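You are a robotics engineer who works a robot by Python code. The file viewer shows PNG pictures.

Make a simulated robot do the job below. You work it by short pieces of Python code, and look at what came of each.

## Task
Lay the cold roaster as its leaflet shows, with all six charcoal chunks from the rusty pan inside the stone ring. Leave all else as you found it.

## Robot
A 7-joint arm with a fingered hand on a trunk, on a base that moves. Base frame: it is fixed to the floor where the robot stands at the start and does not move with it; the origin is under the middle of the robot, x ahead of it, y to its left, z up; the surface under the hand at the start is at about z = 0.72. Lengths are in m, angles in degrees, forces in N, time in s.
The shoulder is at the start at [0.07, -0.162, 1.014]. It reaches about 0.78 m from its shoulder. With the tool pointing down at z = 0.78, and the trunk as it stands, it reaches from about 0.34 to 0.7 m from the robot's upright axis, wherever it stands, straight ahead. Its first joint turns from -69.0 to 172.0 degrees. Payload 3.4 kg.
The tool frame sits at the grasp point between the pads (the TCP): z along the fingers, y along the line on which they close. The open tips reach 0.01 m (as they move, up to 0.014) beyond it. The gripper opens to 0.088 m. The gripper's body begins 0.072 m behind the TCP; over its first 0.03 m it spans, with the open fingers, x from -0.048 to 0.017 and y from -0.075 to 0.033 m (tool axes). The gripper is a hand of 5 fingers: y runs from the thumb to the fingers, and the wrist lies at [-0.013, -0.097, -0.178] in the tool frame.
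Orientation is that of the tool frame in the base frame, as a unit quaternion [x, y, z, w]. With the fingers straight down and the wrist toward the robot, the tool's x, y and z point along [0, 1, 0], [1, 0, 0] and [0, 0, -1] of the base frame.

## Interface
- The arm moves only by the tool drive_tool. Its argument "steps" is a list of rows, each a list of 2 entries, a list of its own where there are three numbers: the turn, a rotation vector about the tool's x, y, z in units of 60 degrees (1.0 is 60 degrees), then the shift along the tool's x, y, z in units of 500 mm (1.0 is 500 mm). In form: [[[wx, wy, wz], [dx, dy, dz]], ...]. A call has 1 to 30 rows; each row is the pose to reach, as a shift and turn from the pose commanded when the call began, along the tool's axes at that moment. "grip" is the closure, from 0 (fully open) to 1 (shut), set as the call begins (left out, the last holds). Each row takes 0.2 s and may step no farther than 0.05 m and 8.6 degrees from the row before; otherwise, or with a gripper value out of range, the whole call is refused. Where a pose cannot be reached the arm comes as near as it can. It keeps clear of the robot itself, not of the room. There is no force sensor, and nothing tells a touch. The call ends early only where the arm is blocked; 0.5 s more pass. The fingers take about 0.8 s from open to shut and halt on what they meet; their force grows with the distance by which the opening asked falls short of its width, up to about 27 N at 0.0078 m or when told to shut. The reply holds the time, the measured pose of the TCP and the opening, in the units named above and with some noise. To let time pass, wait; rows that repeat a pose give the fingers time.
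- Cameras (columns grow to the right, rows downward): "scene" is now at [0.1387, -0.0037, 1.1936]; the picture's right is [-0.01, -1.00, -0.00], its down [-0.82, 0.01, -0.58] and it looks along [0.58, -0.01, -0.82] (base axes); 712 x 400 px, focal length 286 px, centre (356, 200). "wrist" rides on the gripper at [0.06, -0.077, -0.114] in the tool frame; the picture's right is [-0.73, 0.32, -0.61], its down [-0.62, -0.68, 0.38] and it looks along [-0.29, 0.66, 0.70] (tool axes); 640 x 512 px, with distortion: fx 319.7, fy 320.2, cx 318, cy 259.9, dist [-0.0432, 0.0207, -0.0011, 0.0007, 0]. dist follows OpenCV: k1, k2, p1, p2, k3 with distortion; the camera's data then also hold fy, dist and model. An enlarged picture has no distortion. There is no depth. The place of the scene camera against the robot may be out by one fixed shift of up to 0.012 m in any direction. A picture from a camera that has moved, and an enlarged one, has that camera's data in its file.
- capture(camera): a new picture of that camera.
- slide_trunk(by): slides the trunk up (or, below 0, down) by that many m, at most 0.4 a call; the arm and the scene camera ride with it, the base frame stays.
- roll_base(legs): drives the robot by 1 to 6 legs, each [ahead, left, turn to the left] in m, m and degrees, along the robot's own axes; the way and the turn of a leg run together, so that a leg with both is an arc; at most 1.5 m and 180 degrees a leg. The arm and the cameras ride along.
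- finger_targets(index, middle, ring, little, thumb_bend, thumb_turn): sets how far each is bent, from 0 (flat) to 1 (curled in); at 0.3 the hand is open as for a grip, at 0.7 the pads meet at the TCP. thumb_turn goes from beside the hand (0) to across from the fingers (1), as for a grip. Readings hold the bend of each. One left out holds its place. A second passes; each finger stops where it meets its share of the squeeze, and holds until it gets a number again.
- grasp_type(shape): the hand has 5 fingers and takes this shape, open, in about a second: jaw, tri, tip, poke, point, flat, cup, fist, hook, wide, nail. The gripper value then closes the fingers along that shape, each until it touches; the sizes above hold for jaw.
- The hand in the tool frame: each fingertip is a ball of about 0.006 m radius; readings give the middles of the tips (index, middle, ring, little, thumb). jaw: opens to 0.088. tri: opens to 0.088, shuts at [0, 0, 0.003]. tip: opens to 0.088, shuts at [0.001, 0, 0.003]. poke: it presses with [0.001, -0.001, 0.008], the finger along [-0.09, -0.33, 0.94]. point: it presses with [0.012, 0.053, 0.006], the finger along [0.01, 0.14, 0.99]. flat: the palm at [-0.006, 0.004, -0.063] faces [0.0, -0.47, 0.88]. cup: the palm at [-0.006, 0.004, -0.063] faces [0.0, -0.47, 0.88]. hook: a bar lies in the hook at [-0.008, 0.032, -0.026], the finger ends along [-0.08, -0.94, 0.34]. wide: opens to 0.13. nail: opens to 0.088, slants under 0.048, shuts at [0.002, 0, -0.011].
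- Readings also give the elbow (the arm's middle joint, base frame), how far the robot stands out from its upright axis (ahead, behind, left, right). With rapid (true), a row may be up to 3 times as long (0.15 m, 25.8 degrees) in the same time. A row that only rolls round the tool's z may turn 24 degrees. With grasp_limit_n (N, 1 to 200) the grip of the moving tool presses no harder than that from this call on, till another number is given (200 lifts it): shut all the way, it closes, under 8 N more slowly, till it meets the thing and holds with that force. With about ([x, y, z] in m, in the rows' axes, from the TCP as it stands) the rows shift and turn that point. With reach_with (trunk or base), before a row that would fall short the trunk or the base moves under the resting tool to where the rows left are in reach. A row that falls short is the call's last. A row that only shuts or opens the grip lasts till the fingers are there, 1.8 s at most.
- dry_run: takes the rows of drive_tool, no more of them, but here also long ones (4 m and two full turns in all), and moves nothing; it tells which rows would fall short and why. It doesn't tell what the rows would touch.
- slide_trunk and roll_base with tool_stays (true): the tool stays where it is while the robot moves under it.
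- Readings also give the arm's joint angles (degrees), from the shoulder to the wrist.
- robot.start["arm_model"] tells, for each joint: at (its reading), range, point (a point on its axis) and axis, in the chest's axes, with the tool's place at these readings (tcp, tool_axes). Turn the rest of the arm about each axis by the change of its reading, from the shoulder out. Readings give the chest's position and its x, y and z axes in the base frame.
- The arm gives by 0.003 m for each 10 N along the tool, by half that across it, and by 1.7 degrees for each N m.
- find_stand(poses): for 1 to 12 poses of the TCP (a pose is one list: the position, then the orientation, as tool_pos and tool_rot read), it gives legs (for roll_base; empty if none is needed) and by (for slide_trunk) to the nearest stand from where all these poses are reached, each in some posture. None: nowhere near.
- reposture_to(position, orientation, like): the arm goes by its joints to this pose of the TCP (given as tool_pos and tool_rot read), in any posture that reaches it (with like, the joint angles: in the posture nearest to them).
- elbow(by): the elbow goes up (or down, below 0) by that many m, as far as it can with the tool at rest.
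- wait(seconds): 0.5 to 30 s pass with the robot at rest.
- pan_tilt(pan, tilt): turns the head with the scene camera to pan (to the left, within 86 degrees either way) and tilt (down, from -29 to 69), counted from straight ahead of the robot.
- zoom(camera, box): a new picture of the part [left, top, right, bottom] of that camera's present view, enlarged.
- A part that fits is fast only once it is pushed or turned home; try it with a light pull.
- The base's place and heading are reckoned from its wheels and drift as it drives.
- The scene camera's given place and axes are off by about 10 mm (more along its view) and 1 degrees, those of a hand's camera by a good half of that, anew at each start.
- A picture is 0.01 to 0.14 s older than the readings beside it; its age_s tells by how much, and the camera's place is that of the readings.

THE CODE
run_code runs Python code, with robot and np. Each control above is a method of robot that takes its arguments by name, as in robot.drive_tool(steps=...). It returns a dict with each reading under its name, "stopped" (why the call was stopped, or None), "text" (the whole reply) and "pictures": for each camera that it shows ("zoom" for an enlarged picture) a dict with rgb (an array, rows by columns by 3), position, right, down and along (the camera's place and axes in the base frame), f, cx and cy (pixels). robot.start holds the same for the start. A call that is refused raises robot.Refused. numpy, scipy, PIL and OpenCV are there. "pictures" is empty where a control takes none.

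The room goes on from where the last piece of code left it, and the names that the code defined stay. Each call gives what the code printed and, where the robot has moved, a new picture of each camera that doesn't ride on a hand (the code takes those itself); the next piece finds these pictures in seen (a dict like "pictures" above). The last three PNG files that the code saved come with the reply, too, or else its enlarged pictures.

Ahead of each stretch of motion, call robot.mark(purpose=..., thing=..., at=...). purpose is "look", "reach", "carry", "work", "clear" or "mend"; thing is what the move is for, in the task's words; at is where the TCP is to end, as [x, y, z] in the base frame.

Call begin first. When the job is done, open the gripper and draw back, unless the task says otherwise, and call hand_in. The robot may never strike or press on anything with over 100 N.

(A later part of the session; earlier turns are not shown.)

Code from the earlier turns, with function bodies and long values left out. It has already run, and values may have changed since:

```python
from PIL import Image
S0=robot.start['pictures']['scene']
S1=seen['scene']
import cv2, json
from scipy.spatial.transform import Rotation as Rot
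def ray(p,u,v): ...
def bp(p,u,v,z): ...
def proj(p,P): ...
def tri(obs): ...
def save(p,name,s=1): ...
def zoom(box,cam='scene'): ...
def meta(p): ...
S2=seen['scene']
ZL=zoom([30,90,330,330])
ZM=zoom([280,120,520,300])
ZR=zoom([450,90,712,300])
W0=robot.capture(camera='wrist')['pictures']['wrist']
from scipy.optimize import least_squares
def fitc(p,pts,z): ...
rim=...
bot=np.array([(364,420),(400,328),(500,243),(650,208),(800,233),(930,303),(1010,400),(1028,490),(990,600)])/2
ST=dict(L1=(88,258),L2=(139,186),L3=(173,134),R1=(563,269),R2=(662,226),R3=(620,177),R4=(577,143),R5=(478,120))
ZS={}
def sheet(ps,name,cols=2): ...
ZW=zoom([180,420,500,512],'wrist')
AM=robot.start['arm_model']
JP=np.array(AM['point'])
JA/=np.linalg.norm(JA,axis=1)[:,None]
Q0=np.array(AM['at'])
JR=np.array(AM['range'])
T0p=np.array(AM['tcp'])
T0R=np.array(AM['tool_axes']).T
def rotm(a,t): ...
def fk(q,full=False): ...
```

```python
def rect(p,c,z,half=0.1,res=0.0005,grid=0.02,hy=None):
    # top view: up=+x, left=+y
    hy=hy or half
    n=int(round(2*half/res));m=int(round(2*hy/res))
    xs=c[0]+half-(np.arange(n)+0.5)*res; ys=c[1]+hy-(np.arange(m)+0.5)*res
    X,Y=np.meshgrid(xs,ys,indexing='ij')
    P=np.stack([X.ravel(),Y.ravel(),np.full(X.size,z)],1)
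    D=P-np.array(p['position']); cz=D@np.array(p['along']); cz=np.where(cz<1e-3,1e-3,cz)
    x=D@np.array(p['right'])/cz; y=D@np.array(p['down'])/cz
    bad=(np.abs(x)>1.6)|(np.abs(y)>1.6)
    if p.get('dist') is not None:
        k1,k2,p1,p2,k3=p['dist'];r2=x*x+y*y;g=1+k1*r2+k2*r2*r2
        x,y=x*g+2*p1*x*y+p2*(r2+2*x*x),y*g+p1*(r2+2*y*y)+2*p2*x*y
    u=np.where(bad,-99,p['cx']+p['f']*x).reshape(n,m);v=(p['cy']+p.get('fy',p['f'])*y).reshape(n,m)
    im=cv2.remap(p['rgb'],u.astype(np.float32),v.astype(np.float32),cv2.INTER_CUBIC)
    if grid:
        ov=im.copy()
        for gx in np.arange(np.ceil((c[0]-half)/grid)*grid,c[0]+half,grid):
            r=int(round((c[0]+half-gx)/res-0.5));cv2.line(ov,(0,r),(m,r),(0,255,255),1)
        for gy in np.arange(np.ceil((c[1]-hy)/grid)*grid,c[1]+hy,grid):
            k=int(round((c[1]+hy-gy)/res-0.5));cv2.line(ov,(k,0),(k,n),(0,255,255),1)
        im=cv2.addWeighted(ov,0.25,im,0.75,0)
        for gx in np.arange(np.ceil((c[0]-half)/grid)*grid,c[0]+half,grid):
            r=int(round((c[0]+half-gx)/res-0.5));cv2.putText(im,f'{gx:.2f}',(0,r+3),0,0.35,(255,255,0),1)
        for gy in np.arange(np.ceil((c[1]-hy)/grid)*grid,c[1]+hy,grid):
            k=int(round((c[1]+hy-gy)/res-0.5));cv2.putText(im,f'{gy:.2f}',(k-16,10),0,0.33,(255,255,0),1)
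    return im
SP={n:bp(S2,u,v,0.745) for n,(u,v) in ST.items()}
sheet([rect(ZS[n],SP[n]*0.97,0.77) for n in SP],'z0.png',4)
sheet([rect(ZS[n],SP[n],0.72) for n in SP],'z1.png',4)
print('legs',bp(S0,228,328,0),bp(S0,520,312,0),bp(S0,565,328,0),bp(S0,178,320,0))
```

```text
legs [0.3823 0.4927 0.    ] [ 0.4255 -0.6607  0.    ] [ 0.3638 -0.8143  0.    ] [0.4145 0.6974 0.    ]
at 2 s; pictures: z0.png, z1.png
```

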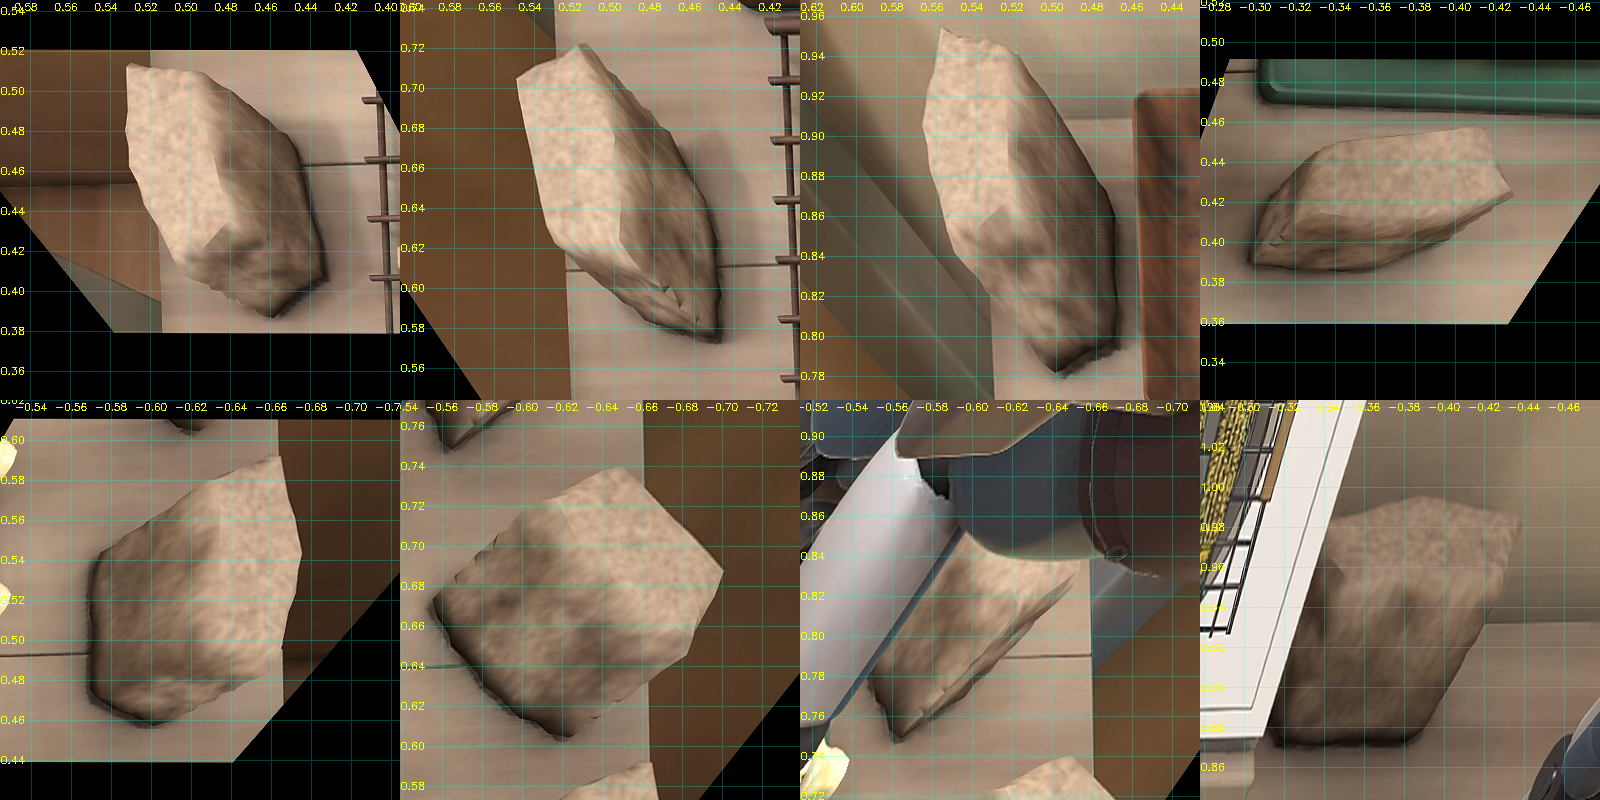

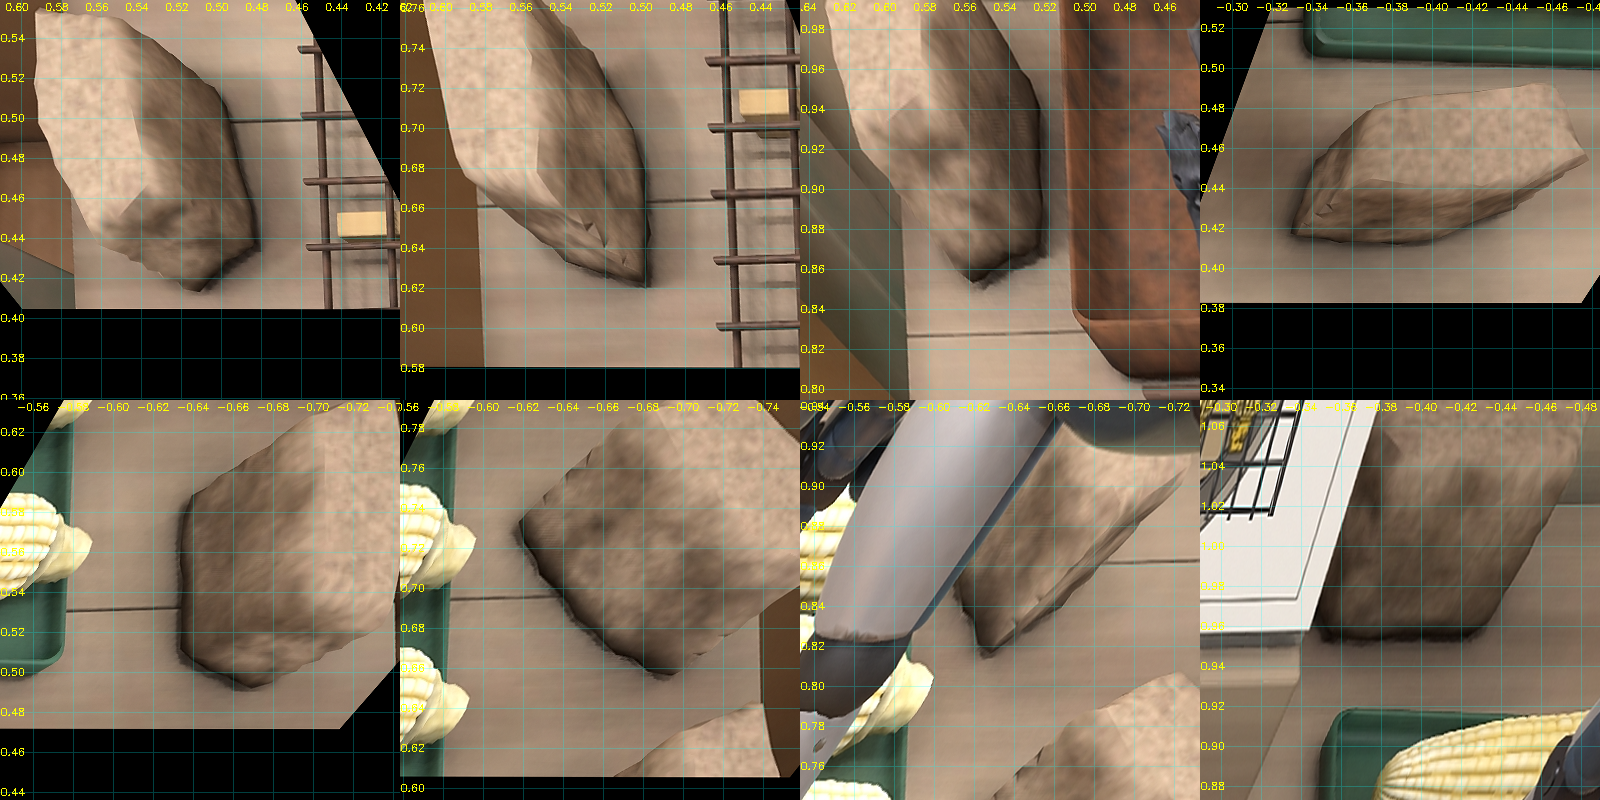

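```python
def Rt(yaw,pitch=0,roll=0):
    # tool down, tool y along heading yaw; pitch>0: fingers lean toward +y tool (wrist sinks back); roll about tool y
    a=np.radians(yaw);y=np.array([np.cos(a),np.sin(a),0]);z=np.array([0,0,-1.]);x=np.cross(y,z)
    R=np.stack([x,y,z],1)
    return R@Rot.from_euler('x',-pitch,degrees=True).as_matrix()@Rot.from_euler('y',roll,degrees=True).as_matrix()
def quat(R): return [float(v) for v in Rot.from_matrix(R).as_quat()]
def ik(p,R,q0,it=60,mid=0.02):
    q=np.array(q0,float);lo=JR[:,0]+1;hi=JR[:,1]-1
    for k in range(it):
        pp,RR,pts,ax=fk(q,True)
        e=np.r_[p-pp,0.3*Rot.from_matrix(R@RR.T).as_rotvec()]
        if np.linalg.norm(e)<3e-4: break
        J=np.vstack([np.cross(ax,pp-pts).T,0.3*ax.T])
        act=np.ones(7,bool)
        for _ in range(3):
            Jm=J*act
            dq=np.degrees(Jm.T@np.linalg.solve(Jm@Jm.T+2e-4*np.eye(6),e))
            bad=((q<=lo)&(dq<0))|((q>=hi)&(dq>0))
            if not (bad&act).any(): break
            act&=~bad
        dq*=min(1,15/max(1e-6,np.abs(dq).max()))
        q=np.clip(q+dq,lo,hi)
    return q,np.linalg.norm(e)
def tochest(p,R,base,zc=1.0127):
    Rb=Rot.from_euler('z',base[2],degrees=True).as_matrix()
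    return Rb.T@(np.array(p)-[base[0],base[1],zc]),Rb.T@R
def yawrange(p,base,zc=1.0127,pitch=0):
    out=[]
    q00,e=ik(*tochest(p,Rt(30+base[2],pitch),base,zc),Q0,200)
    for s in (-1,1):
        q=q00.copy()
        for y in range(30+int(base[2]),30+int(base[2])+s*230,s*10):
            q,e=ik(*tochest(p,Rt(y,pitch),base,zc),q)
            if e<1e-3: out.append(y)
    return (min(out),max(out)) if out else None
for x in [0.25,0.35,0.45,0.55,0.65]:
    print(x,[yawrange([x,y,0.77],(0,0,0)) for y in [0.2,0.05,-0.1,-0.25,-0.4,-0.55]])
for pos,yw in [([1.05,-0.1,0.8],0),([1.1,-0.1,0.8],0),([1.2,-0.1,0.8],0),([1.3,-0.1,0.8],0),([0.89,0.54,0.755],92),([0.84,-0.63,0.755],60),([0.84,0.3,0.75],30)]:
    print(pos,robot.find_stand(poses=[pos+quat(Rt(yw))])['text'])
```

```text
0.25 [(30, 190), (100, 250), (120, 250), (60, 170), (-110, 190), (-190, 70)]
0.35 [(0, 170), (-50, 250), (50, 250), (20, 170), (-170, 90), (-170, 60)]
0.45 [(-10, 140), (-90, 160), (-100, 170), (-90, 130), (-80, 90), (-110, 40)]
0.55 [(-10, 90), (-70, 120), (-90, 120), (-90, 100), (-100, 60), (-100, -100)]
0.65 [None, (-40, 60), (-70, 70), (-80, 50), (20, 20), None]
[1.05, -0.1, 0.8] legs: [[0.375, 0.075, 0.0]]
by: 0.0
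[1.1, -0.1, 0.8] legs: None
by: None
[1.2, -0.1, 0.8] legs: None
by: None
[1.3, -0.1, 0.8] legs: None
by: None
[0.89, 0.54, 0.755] legs: None
by: None
[0.84, -0.63, 0.755] legs: [[0.375, -0.3, 0.0]]
by: 0.0
[0.84, 0.3, 0.75] legs: [[0.375, 0.15, 0.0]]
by: 0.0
at 2 s; pictures: scene
```

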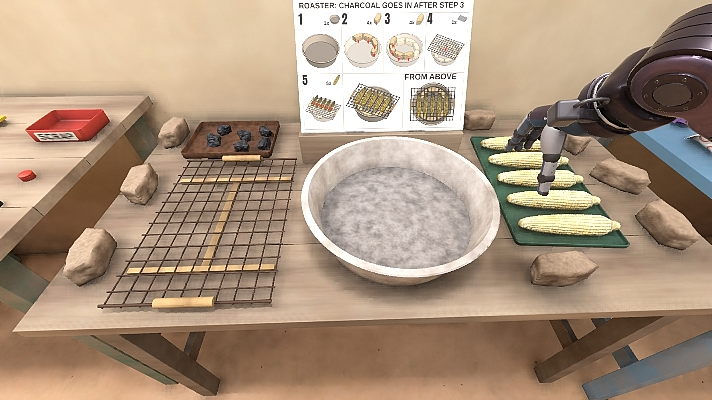

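```python
robot.mark(purpose='look',thing='room between trunk and table',at=[0.4823,-0.2593,0.959])
r=robot.pan_tilt(pan=-35,tilt=69)
S3=robot.capture(camera='scene')['pictures']['scene'];print(meta(S3));save(S3,'z0.png',2)
```

```text
{'position': array([ 0.1043, -0.0401,  1.1745]), 'right': array([-0.5728, -0.8197, -0.0015]), 'down': array([-0.7646,  0.535 , -0.3595]), 'along': array([ 0.2955, -0.2048, -0.9332]), 'f': 286.2, 'cx': 356.0, 'cy': 200.0, 'age_s': 0.032}
at 4 s; pictures: scene, z0.png
```

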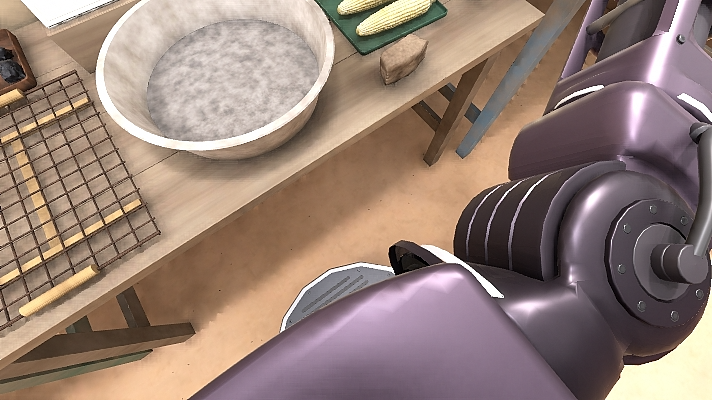

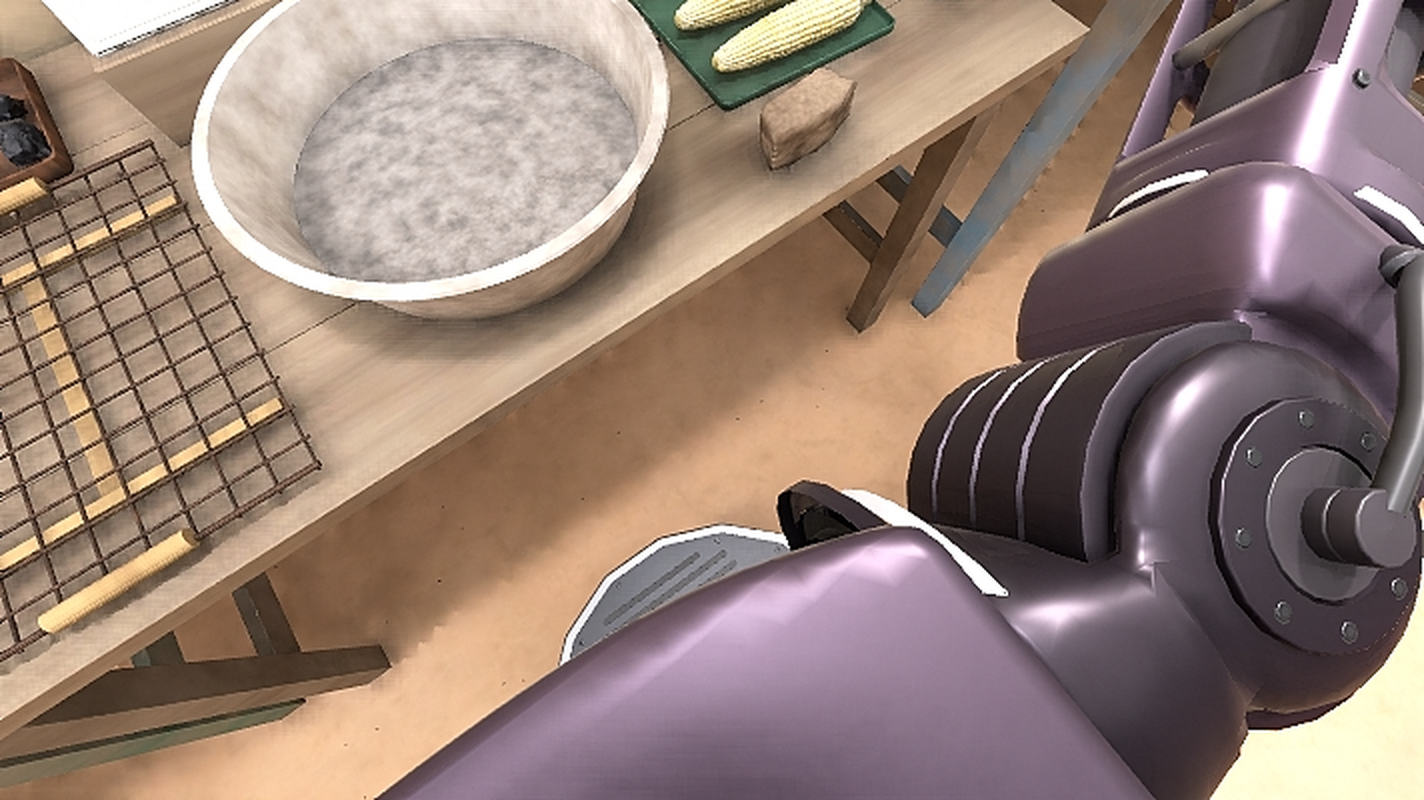

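```python
from scipy.spatial.transform import Slerp
STATE={'r':r}
def upd(r):
    if 'tool_pos' in r: STATE['r']=r
    return r
def cur():
    r=STATE['r'];return np.array(r['tool_pos'],float),Rot.from_quat(r['tool_rot']).as_matrix()
def base(): return np.array(STATE['r']['robot x, y, heading'],float)
def yawof(R): return np.degrees(np.arctan2(-R[0,0],R[1,0]))
def show(r=None):
    r=r or STATE['r'];R=Rot.from_quat(r['tool_rot']).as_matrix()
    print('t',r['time'],'pos',r['tool_pos'],'yaw %.1f'%yawof(R),'z',R[:,2].round(3),'w',r['grip_width'],'q',r['joint angles'],'elb',r['elbow'],'base',r['robot x, y, heading'],'stop',r['stopped'])
def plan(wps,start=None,vmax=0.22,wmax=40,acc=0.6,blend=0.04):
    # wps: (pos,R[,speed[,blend]])
    p0,R0=start or cur()
    P=[p0]+[np.array(w[0],float) for w in wps];Rs=[R0]+[w[1] for w in wps]
    V=[(w[2] if len(w)>2 and w[2] else vmax) for w in wps];B=[(w[3] if len(w)>3 else blend) for w in wps]
    n=len(wps)
    ang=[np.degrees(Rot.from_matrix(Rs[i].T@Rs[i+1]).magnitude()) for i in range(n)]
    L=[max(np.linalg.norm(P[i+1]-P[i]),ang[i]/wmax*vmax,1e-5) for i in range(n)]
    S=np.r_[0,np.cumsum(L)]
    sl=Slerp(S,Rot.from_matrix(np.array(Rs)))
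    s=np.linspace(0,S[-1],max(50,int(S[-1]/0.001)))
    lin=lambda s:np.stack([np.interp(s,S,np.array(P)[:,k]) for k in range(3)],-1)
    X=lin(s);Q=sl(s).as_quat()
    for i in range(1,n):
        b=min(B[i-1],L[i-1]*0.5,L[i]*0.5)
        if b<1e-4: continue
        m=np.abs(s-S[i])<b
        if not m.any(): continue
        t=((s[m]-S[i]+b)/(2*b))[:,None]
        X[m]=(1-t)**2*lin(S[i]-b)+2*t*(1-t)*P[i]+t**2*lin(S[i]+b)
        Ri=Rot.from_matrix(Rs[i]);ra=(Ri.inv()*sl(max(0,S[i]-b))).as_rotvec();rb=(Ri.inv()*sl(min(S[-1],S[i]+b))).as_rotvec()
        Q[m]=(Ri*Rot.from_rotvec((1-t)**2*ra+t**2*rb)).as_quat()
    v=np.array([V[min(n-1,np.searchsorted(S,x,side='right')-1)] for x in s]);ds=s[1]-s[0]
    v[0]=min(v[0],0.04);v[-1]=min(v[-1],0.02)
    for i in range(1,len(s)): v[i]=min(v[i],np.sqrt(v[i-1]**2+2*acc*ds))
    for i in range(len(s)-2,-1,-1): v[i]=min(v[i],np.sqrt(v[i+1]**2+2*acc*ds))
    T=np.r_[0,np.cumsum(2*ds/(v[1:]+v[:-1]))]
    N=max(1,int(np.ceil(T[-1]/0.2)));ss=np.interp(np.arange(1,N+1)*T[-1]/N,T,s)
    Xo=np.stack([np.interp(ss,s,X[:,k]) for k in range(3)],1);Ro=Slerp(s,Rot.from_quat(Q))(np.clip(ss,0,s[-1])).as_matrix()
    return list(zip(Xo,Ro))
def rows(poses,start=None):
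    p0,R0=start or cur()
    return [[[float(x) for x in Rot.from_matrix(R0.T@R).as_rotvec(degrees=True)/60],[float(x) for x in R0.T@(p-p0)/0.5]] for p,R in poses]
def dry(wps,**k):
    ps=plan(wps,**k)
    if len(ps)>30: ps=[ps[i] for i in np.linspace(0,len(ps)-1,30).round().astype(int)]
    t=robot.dry_run(steps=rows(ps))['text'];print(len(ps),t);return t
def go(wps,grip=None,limit=None,quiet=False,**k):
    ps=plan(wps,**k)
    while ps:
        n=len(ps) if len(ps)<=30 else min(30,(len(ps)+1)//2)
        a={}
        if grip is not None: a['grip']=grip
        if limit is not None: a['grasp_limit_n']=limit
        r=upd(robot.drive_tool(steps=rows(ps[:n]),**a));last=ps[n-1];ps=ps[n:];grip=None;limit=None
        err=np.linalg.norm(cur()[0]-last[0])
        if r['stopped'] or err>0.01:
            print('STOP/short',err,r['text']);break
    if not quiet: show()
    return r
def grip(g,limit=None):
    a={} if limit is None else {'grasp_limit_n':limit}
    r=upd(robot.drive_tool(steps=[[[0,0,0],[0,0,0]]],grip=g,**a));show();print(r['fingertips'],r['bend']);return r
LOG={}
def cap(cam,name=None,box=None):
    p=robot.capture(camera=cam)['pictures'][cam] if box is None else zoom(box,cam)
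    p=dict(p);p['cam']=cam;p['state']={k:v for k,v in STATE['r'].items() if k not in('pictures','text')}
    if name: LOG[name]=p
    return p
def mark(purpose,thing,at): robot.mark(purpose=purpose,thing=thing,at=[float(x) for x in at])
for n,p in dict(S0=S0,S1=S1,S2=S2,S3=S3,ZM=ZM,ZL=ZL,ZR=ZR).items():
    p=dict(p);p['cam']='scene';LOG[n]=p
LOG['W0']=dict(W0);LOG['W0']['cam']='wrist'
cap('scene','Z3',[90,0,450,165])
mark('reach','stone',[0.43,-0.38,0.85])
upd(robot.pan_tilt(pan=-22,tilt=50))
cap('scene','S4');cap('scene','Z4',[150,90,450,300])
wp=[([0.43,-0.38,0.85],Rt(7))]
dry(wp)
go(wp,grip=0.1)
save(cap('wrist','W1'),'w.png',1.5);cap('scene','S5')
save(cap('scene','Z5',[330,100,600,300]),'z0.png',2)
print(STATE['r']['fingertips'])
```

```text
6 every row is in reach
fingertips at the last pose, as now bent (base frame): [[0.478, -0.368, 0.848], [0.481, -0.382, 0.847], [0.482, -0.395, 0.85], [0.482, -0.409, 0.866], [0.38, -0.385, 0.849]]
t 7.4 pos [0.4282, -0.3781, 0.8516] yaw 7.1 z [-0.004  0.001 -1.   ] w 0.0799 q [96.9, 93.0, -93.6, 115.0, 80.4, -57.8, 17.8] elb [0.0822, -0.4689, 1.0149] base [0.0018, -0.0013, -0.2] stop None
[[0.0055, 0.0446, 0.0042], [-0.0087, 0.0455, 0.0039], [-0.0236, 0.046, 0.0004], [-0.0357, 0.0448, -0.015], [0.0002, -0.0461, 0.0018]]
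at 7 s; pictures: scene, w.png, z0.png
```

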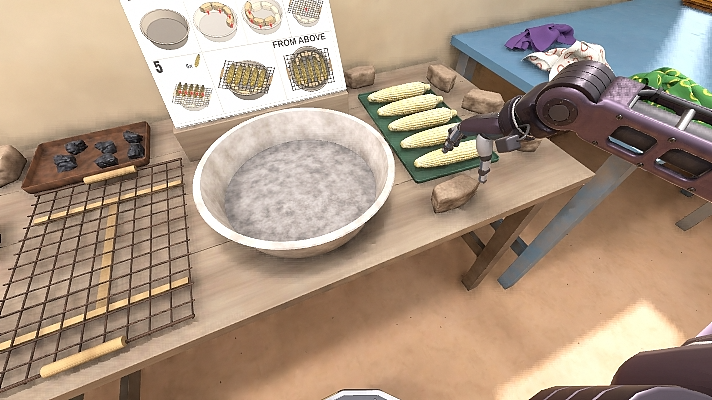

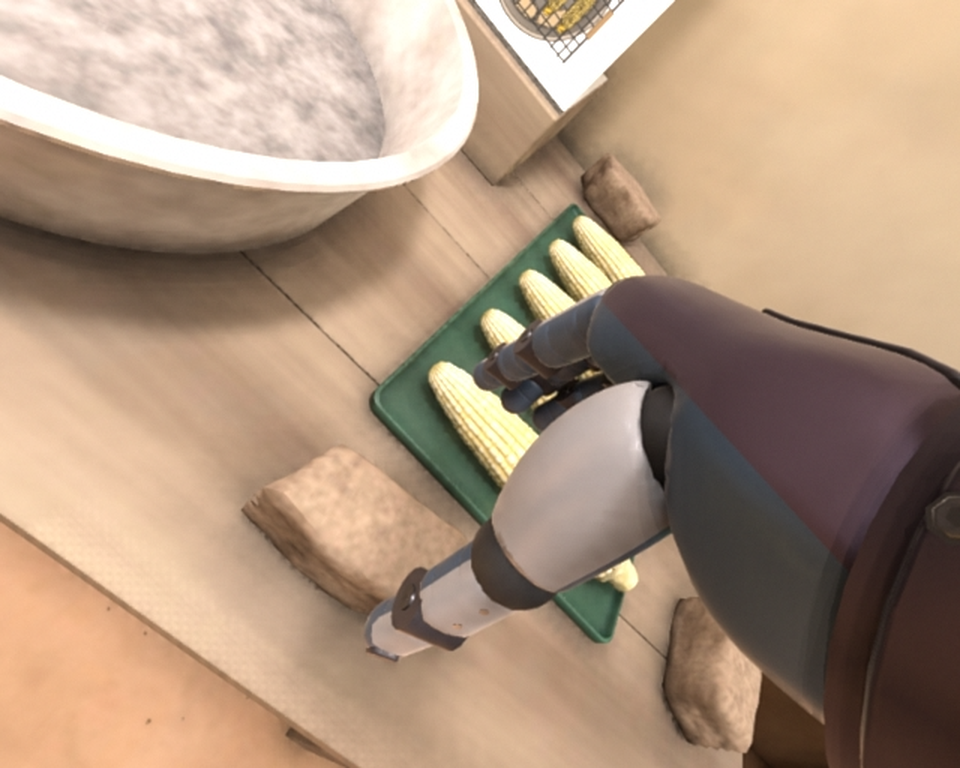

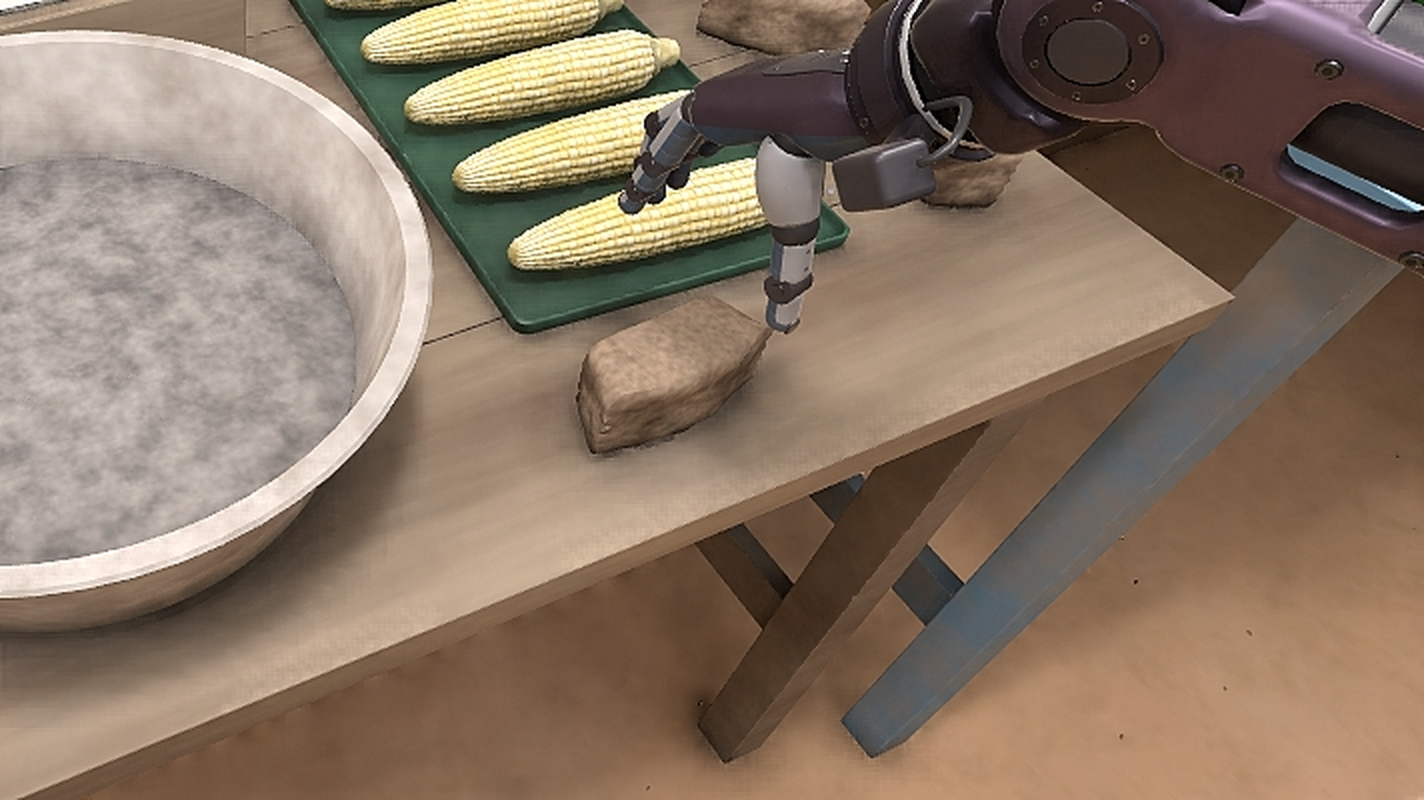

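```python
def gray(im): 
    g=cv2.cvtColor(im,cv2.COLOR_RGB2GRAY).astype(np.float32);return g
def hp(g,s=8,s0=1.0): return cv2.GaussianBlur(g,(0,0),s0)-cv2.GaussianBlur(g,(0,0),s)
def planematch(pa,pb,c,z,half,res=0.001,win=20,search=22,step=20,thr=0.7,mask=None,hy=None):
    hy=hy or half
    A=rect(pa,c,z,half,res,0,hy);B=rect(pb,c,z,half,res,0,hy)
    va=A.sum(2)>0;vb=B.sum(2)>0
    a=hp(gray(A),6,1.2);b=hp(gray(B),6,1.2);out=[];m=win+search
    for i in range(m,A.shape[0]-m,step):
        for j in range(m,A.shape[1]-m,step):
            x=c[0]+half-(i+.5)*res;y=c[1]+hy-(j+.5)*res
            if mask and not mask(x,y): continue
            if not va[i-win-4:i+win+5,j-win-4:j+win+5].all(): continue
            t=a[i-win:i+win+1,j-win:j+win+1]
            if t.std()<1: continue
            C=cv2.matchTemplate(b[i-m:i+m+1,j-m:j+m+1],t,cv2.TM_CCOEFF_NORMED)
            k,l=np.unravel_index(C.argmax(),C.shape)
            if C[k,l]<thr or k in(0,2*search) or l in(0,2*search): continue
            dk=(C[k-1,l]-C[k+1,l])/(2*(C[k-1,l]-2*C[k,l]+C[k+1,l]));dl=(C[k,l-1]-C[k,l+1])/(2*(C[k,l-1]-2*C[k,l]+C[k,l+1]))
            out.append((np.array([x,y,z]),np.array([x-(k+dk-search)*res,y-(l+dl-search)*res,z]),C[k,l]))
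    return out
BC=np.array([0.58,-0.088])
inb=lambda x,y:np.hypot(x-BC[0],y-BC[1])<0.135
MATCH=[]
for a,b in [('ZM','W0'),('ZM','W1'),('W0','W1'),('ZM','Z3'),('ZM','Z4'),('ZM','S0'),('ZM','S1'),('Z4','W0'),('Z3','W0')]:
    m=planematch(LOG[a],LOG[b],BC,0.735,0.2,mask=inb,win=16,thr=0.65)
    d=np.array([q-p for p,q,_ in m])
    print(a,b,len(m),np.median(d,0) if len(m) else None,d.std(0) if len(m) else None)
    for p,q,_ in m: MATCH.append((a,proj(LOG[a],p)[0],b,proj(LOG[b],q)[0],'bed'))
sift=cv2.SIFT_create(3000,contrastThreshold=0.02)
KP={}
def kp(n):
    if n not in KP: KP[n]=sift.detectAndCompute(cv2.cvtColor(LOG[n]['rgb'],cv2.COLOR_RGB2GRAY),None)
    return KP[n]
def siftmatch(a,b,tol=0.02,cams=None):
    ka,da=kp(a);kb,db=kp(b);out=[]
    pa,pb=(LOG[a],LOG[b]) if cams is None else cams
    for m,n in cv2.BFMatcher().knnMatch(da,db,k=2):
        if m.distance<0.7*n.distance:
            ua=np.array(ka[m.queryIdx].pt)+0.25;ub=np.array(kb[m.trainIdx].pt)+0.25
            X,e=tri([(pa,*ua),(pb,*ub)])
            if np.linalg.norm(e[0])/pa['f']<tol and np.linalg.norm(e[1])/pb['f']<tol and 0.3<X[0]<1.2 and 0.65<X[2]<1.2: out.append((a,ua,b,ub,'free',X))
    return out
for a,b in [('W0','W1'),('S2','W0'),('S2','W1'),('S4','W0'),('S4','W1'),('ZR','W0'),('ZR','W1'),('Z5','W1'),('Z5','W0'),('S1','W0')]:
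    m=siftmatch(a,b);print(a,b,len(m))
sheet([rect(LOG[n],[0.45,-0.38],0.768,0.1,0.0005) for n in ['ZR','Z5','W0','W1']],'z0.png',4)
```

```text
ZM W0 107 [-0.0006  0.0032  0.    ] [0.0045 0.004  0.    ]
ZM W1 48 [0.012 0.016 0.   ] [0.0087 0.0059 0.    ]
W0 W1 44 [0.0145 0.0147 0.    ] [0.0067 0.0059 0.    ]
ZM Z3 138 [0.0061 0.0024 0.    ] [0.0021 0.0011 0.    ]
ZM Z4 143 [0.0013 0.0012 0.    ] [0.0004 0.0012 0.    ]
ZM S0 143 [0.0008 0.001  0.    ] [0.0007 0.0003 0.    ]
ZM S1 143 [ 0.0018 -0.0009  0.    ] [0.0009 0.0003 0.    ]
Z4 W0 107 [-0.0022  0.0021  0.    ] [0.0037 0.004  0.    ]
Z3 W0 106 [-0.007   0.0012  0.    ] [0.004  0.0054 0.    ]
W0 W1 36
S2 W0 49
S2 W1 5
S4 W0 62
S4 W1 4
ZR W0 102
ZR W1 24
Z5 W1 8
Z5 W0 73
S1 W0 51
at 7 s; pictures: z0.png
```

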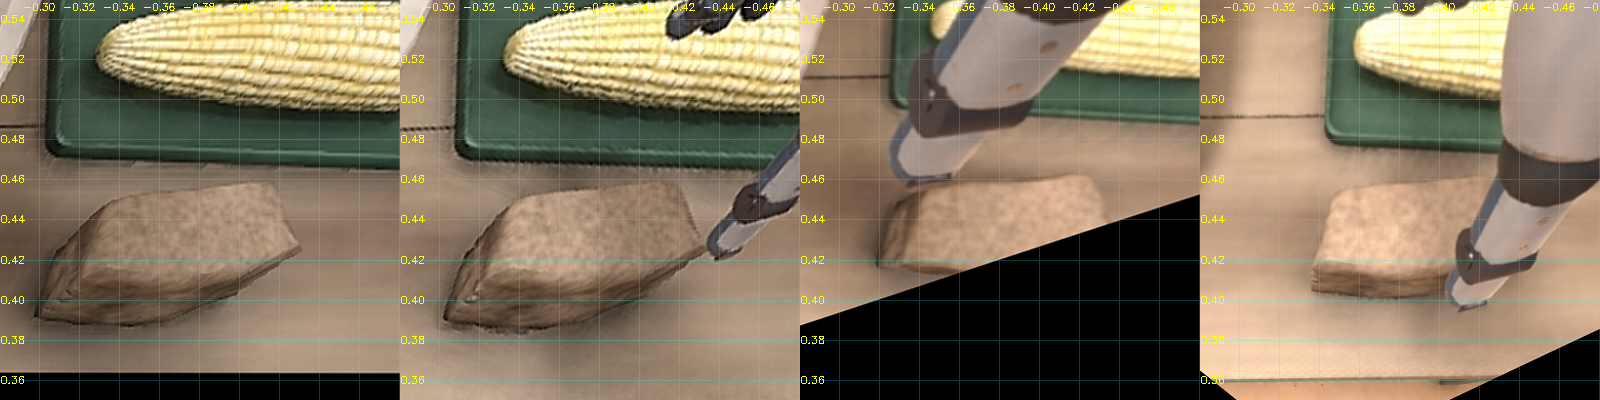

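```python
for a,b in [('W0','W1'),('S2','W0'),('S4','W0'),('ZR','W0'),('ZR','W1'),('Z5','W1'),('Z5','W0'),('S1','W0')]:
    MATCH+= [m[:5] for m in siftmatch(a,b)]
CAL=dict(scene=np.zeros(9),wrist=np.zeros(6))
def camR(p): 
    R=np.stack([p['right'],p['down'],p['along']],1).astype(float);u,s,vt=np.linalg.svd(R);return u@vt
def corr(p,cal=None,extra=None):
    cal=cal or CAL;c=cal[p['cam']];R=camR(p);q=dict(p)
    o=np.array(p['position'])+R@c[3:6]
    if p['cam']=='scene':
        h=p['state']['robot x, y, heading'][2] if 'state' in p else 0
        o=o+Rot.from_euler('z',h,degrees=True).apply(c[6:9])
    R=R@Rot.from_rotvec(c[:3]).as_matrix()
    if extra is not None: R=R@Rot.from_rotvec(extra[:3]).as_matrix();o=o+extra[3:]
    q['position']=o;q['right'],q['down'],q['along']=R.T;return q
def nrm(p,uv):
    d=ray(p,*uv);return camR(p).T@d
GROUP=dict(ZM='S2',ZL='S2',ZR='S2',Z3='S3',Z4='S4',S5='S4',Z5='S4')
def BA(MATCH,KNOWN=[],verbose=True):
    views=sorted({GROUP.get(m[k],m[k]) for m in MATCH for k in(0,2)}|{GROUP.get(k[0],k[0]) for k in KNOWN});vi={v:i for i,v in enumerate(views)}
    ia=np.array([vi[GROUP.get(m[0],m[0])] for m in MATCH]);ib=np.array([vi[GROUP.get(m[2],m[2])] for m in MATCH])
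    da=np.array([nrm(LOG[m[0]],m[1]) for m in MATCH]);db=np.array([nrm(LOG[m[2]],m[3]) for m in MATCH]);bed=np.array([m[4]=='bed' for m in MATCH])
    kd=[(vi[GROUP.get(k[0],k[0])],nrm(LOG[k[0]],k[1]),np.array(k[2]),k[3]) for k in KNOWN]
    def f(x):
        cal=dict(scene=x[:9],wrist=x[9:15]);zb=x[15];ex=x[16:].reshape(-1,6)
        cs=[corr(LOG[v],cal,ex[i]) for i,v in enumerate(views)]
        O=np.array([c['position'] for c in cs]);RR=np.array([np.stack([c['right'],c['down'],c['along']],1) for c in cs])
        A=np.einsum('nij,nj->ni',RR[ia],da);B=np.einsum('nij,nj->ni',RR[ib],db);oa=O[ia];ob=O[ib]
        pa=oa+A*((zb-oa[:,2])/A[:,2])[:,None];pb=ob+B*((zb-ob[:,2])/B[:,2])[:,None]
        r1=((pa-pb)[bed][:,:2]/0.002).ravel()
        n=np.cross(A,B);n/=np.linalg.norm(n,axis=1)[:,None]
        r2=(np.einsum('ni,ni->n',oa-ob,n)/0.0015)[~bed]
        r3=np.concatenate([np.cross(RR[i]@d,X-O[i])/s for i,d,X,s in kd]) if kd else np.zeros(0)
        rob=lambda r:np.sign(r)*np.sqrt(np.log1p(r*r))
        pri=np.r_[x[:3]/0.012,x[3:6]/[0.006,0.006,0.01],x[6:9]/0.005,x[9:12]/0.007,x[12:15]/0.004,(ex/[.001,.001,.001,.0005,.0005,.0005]).ravel()]
        f.last=(r1,r2,r3)
        return np.r_[rob(r1),rob(r2),r3,pri]
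    x0=np.r_[CAL['scene'],CAL['wrist'],0.735,np.zeros(6*len(views))]
    s=least_squares(f,x0,x_scale=0.01);f(s.x);sd=np.sqrt(np.diag(np.linalg.inv(s.jac.T@s.jac)))
    if verbose:
        print('scene',np.degrees(s.x[:3]),s.x[3:9],'sd',np.degrees(sd[:3]),sd[3:9]);print('wrist',np.degrees(s.x[9:12]),s.x[12:15],'sd',np.degrees(sd[9:12]),sd[12:15]);print('zb',s.x[15],sd[15])
        print([np.median(np.abs(r)) for r in f.last if len(r)])
    return s.x,views
x,views=BA(MATCH)
CAL=dict(scene=x[:9],wrist=x[9:15])
def tips(st):
    R=Rot.from_quat(st['tool_rot']).as_matrix();return np.array(st['tool_pos'])+np.array(st['fingertips'])@R.T
def overlay(p,P,col=(255,0,0),s=2,im=None,line=False,rad=3):
    if im is None: im=cv2.resize(p['rgb'],None,fx=s,fy=s,interpolation=cv2.INTER_CUBIC)
    uv=(proj(p,P)+0.5)*s-0.5
    if line: cv2.polylines(im,[np.round(uv*8).astype(np.int32)],True,col,1,cv2.LINE_AA,3)
    else:
        for u,v in uv: cv2.circle(im,(int(round(u*8)),int(round(v*8))),rad*8,col,1,cv2.LINE_AA,3)
    return im
p=cap('scene','Z6',[430,110,520,195]);T=tips(p['state'])
im=overlay(p,T);im=overlay(corr(p),T,(0,255,0),im=im);save(im,'z0.png')
p=LOG['W1'];im=overlay(p,T);im=overlay(corr(p),T,(0,255,0),im=im);save(im,'z1.png')
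sheet([rect(corr(LOG[n]),[0.45,-0.38],0.768,0.1,0.0005) for n in ['ZR','Z5','W0','W1']],'z2.png',4)
```

```text
scene [-0.4473  0.6959  0.3654] [-0.0015 -0.0055 -0.0039  0.0056 -0.0017 -0.0002] sd [0.118  0.1144 0.1183] [0.0018 0.0017 0.0019 0.0035 0.0034 0.0035]
wrist [ 0.1216 -0.0998 -0.2796] [-0.0001  0.0012 -0.001 ] sd [0.132  0.1307 0.1255] [0.0031 0.003  0.0031]
zb 0.7578627785022265 0.003674060683605347
[np.float64(0.06755063883665241), np.float64(0.26570475623173895)]
at 7 s; pictures: z0.png, z1.png, z2.png
```

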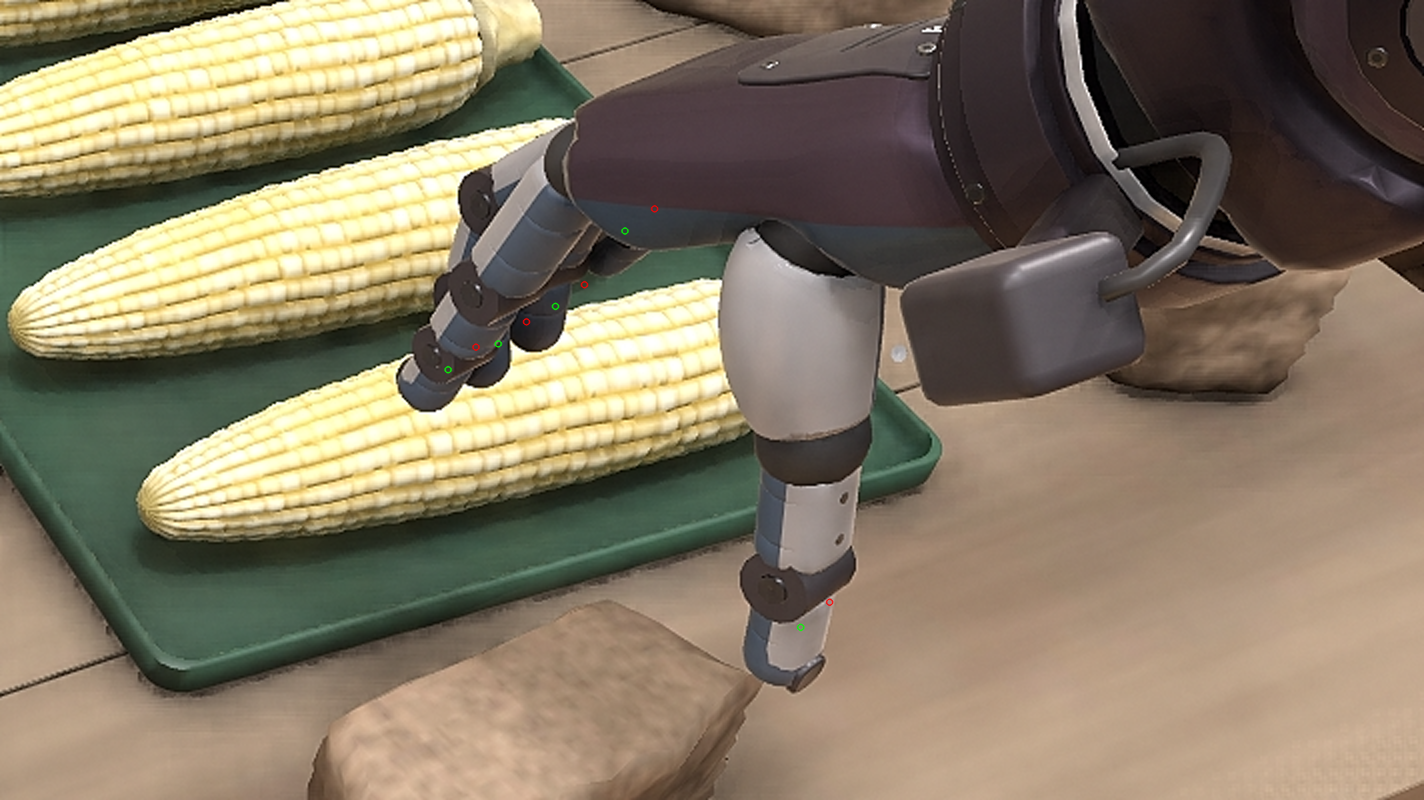

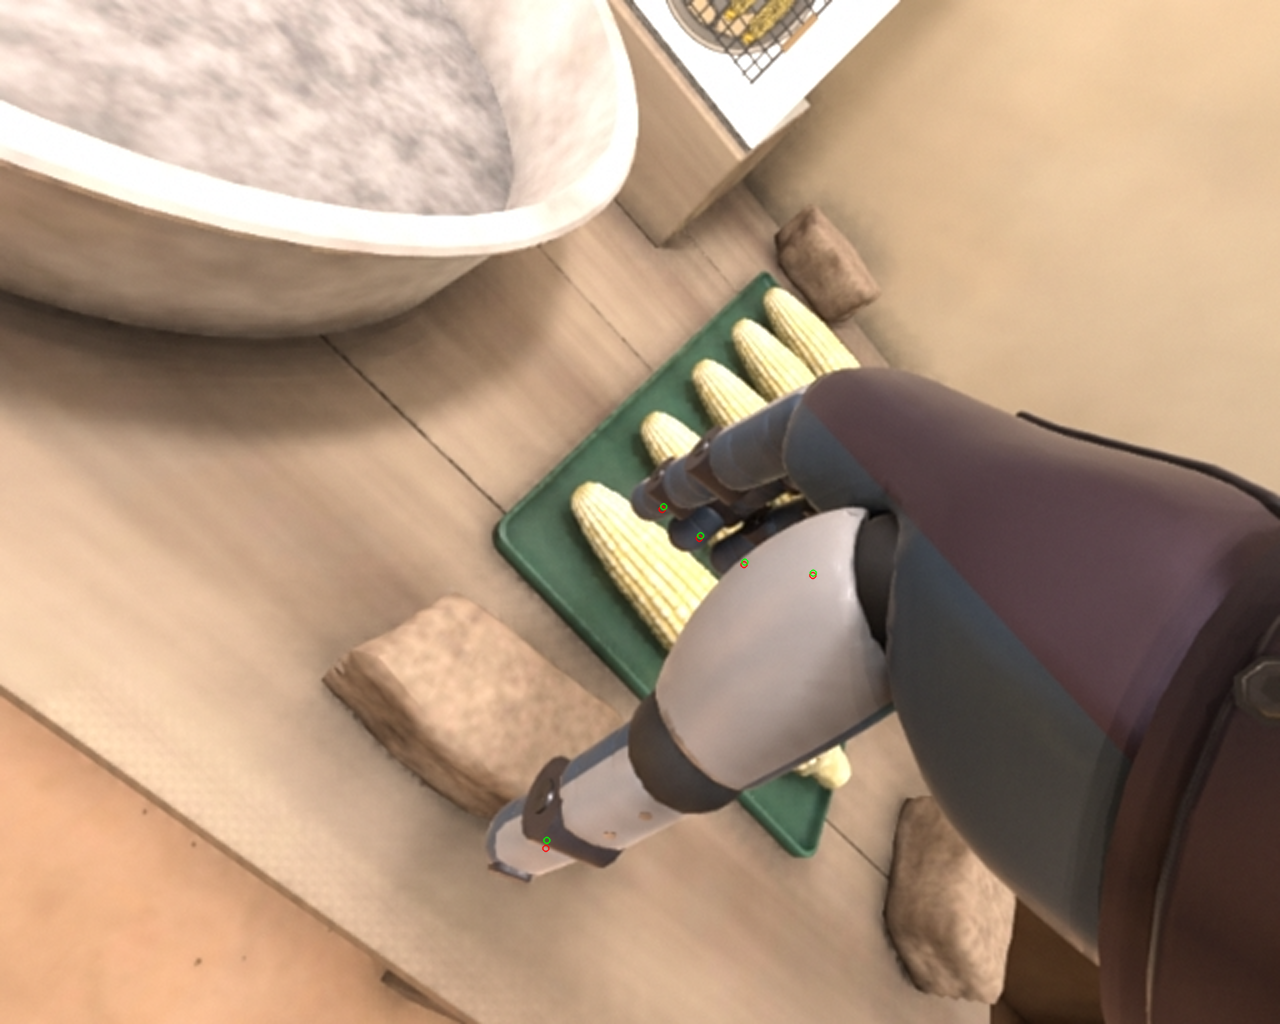

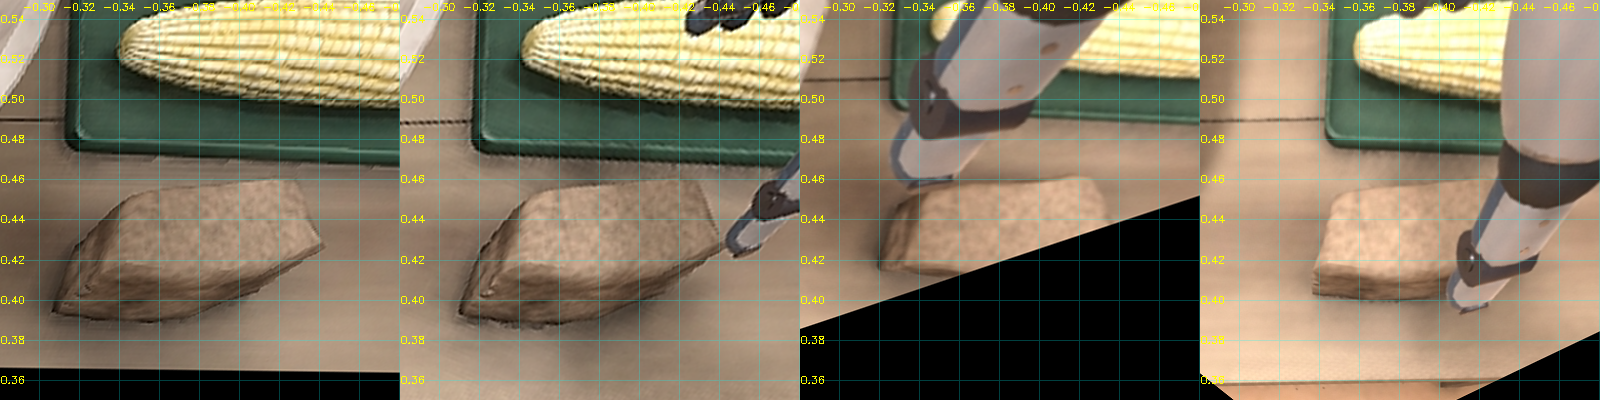

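```python
GROUP['Z6']='S4'
KNOWN=[('Z6',np.array(uv)/2-0.25,T[i],0.0015) for i,uv in [(0,(425,385)),(1,(484,363)),(2,(537,325)),(4,(781,655))]]
KNOWN+=[('W1',np.array(uv)/2-0.25,T[i],0.0015) for i,uv in [(0,(651,501)),(1,(687,533)),(4,(520,843))]]
x,views=BA(MATCH,KNOWN)
CAL=dict(scene=x[:9],wrist=x[9:15]);ZB=x[15]
C=lambda n:corr(LOG[n])
# plane heights by matching
def bestz(a,b,c,half,zs,res=0.0005,hy=None,s=6):
    out=[]
    for z in zs:
        A=hp(gray(rect(a,c,z,half+0.01,res,0,(hy or half)+0.01)),s,1.5);B=hp(gray(rect(b,c,z,half+0.01,res,0,(hy or half)+0.01)),s,1.5);m=int(0.01/res);k=3
        out.append(cv2.matchTemplate(B[m-k:-m+k,m-k:-m+k],A[m:-m,m:-m],cv2.TM_CCOEFF_NORMED).max())
    i=int(np.argmax(out));return zs[i],out[i]
print('stone top',bestz(C('ZR'),C('W1'),[0.44,-0.372],0.013,np.arange(0.75,0.79,0.001)))
print('table crack',tri([(C('Z5'),502/2,317/2),(C('W1'),505/2,514/2)]))
print('stone corner',tri([(C('Z5'),594/2,452/2),(C('W1'),323/2,679/2)]))
print('stand corner',tri([(C('ZR'),457/2,228/2),(C('W1'),662/2,246/2)]))
for z in [0.81,0.82,0.83,0.84]: print(z,fitc(C('ZM'),rim,z))
print(fitc(C('ZM'),bot,ZB))
rimW=np.array([(60,0),(150,0)])
sheet([rect(C(n),[0.57,-0.09],0.828,0.22,0.0008,0.04) for n in ['ZM','W0','W1']],'z0.png',3)
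sheet([rect(C(n),[0.45,-0.38],0.722,0.12,0.0006) for n in ['ZR','Z5','W0','W1']]+[rect(C(n),[0.45,-0.38],0.766,0.12,0.0006) for n in ['ZR','Z5','W0','W1']],'z2.png',4)
```

```text
scene [-0.4176  0.697   0.3369] [-0.0009 -0.0061 -0.0049  0.007  -0.0058  0.002 ] sd [0.1154 0.1129 0.1161] [0.0018 0.0016 0.0018 0.0023 0.0024 0.0028]
wrist [ 0.1677 -0.0156 -0.2817] [ 0.005   0.0022 -0.002 ] sd [0.1296 0.1269 0.1238] [0.0008 0.001  0.002 ]
zb 0.7622657093394696 0.0017478200697367975
[np.float64(0.06667714390430797), np.float64(0.27192512286667675), np.float64(0.4359547294654637)]
stone top (np.float64(0.771), np.float32(0.9609107))
table crack (array([ 0.5276, -0.3501,  0.7231]), [array([0. , 0.1]), array([ 0.1, -0.1])])
stone corner (array([ 0.4181, -0.3426,  0.7281]), [array([0.3, 0.3]), array([ 0.2, -0.6])])
stand corner (array([ 0.8151, -0.3013,  0.734 ]), [array([-3.3,  8.2]), array([ 7.6, -3.9])])
0.81 (array([ 0.5886, -0.1019,  0.1996]), np.float64(0.004486704594839019))
0.82 (array([ 0.5781, -0.0996,  0.1947]), np.float64(0.004377070229332952))
0.83 (array([ 0.5676, -0.0973,  0.1898]), np.float64(0.004267435863117147))
0.84 (array([ 0.5571, -0.095 ,  0.185 ]), np.float64(0.004157801496817742))
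(array([ 0.5671, -0.0977,  0.1569]), np.float64(0.0017206806041054346))
at 7 s; pictures: z0.png, z2.png
```

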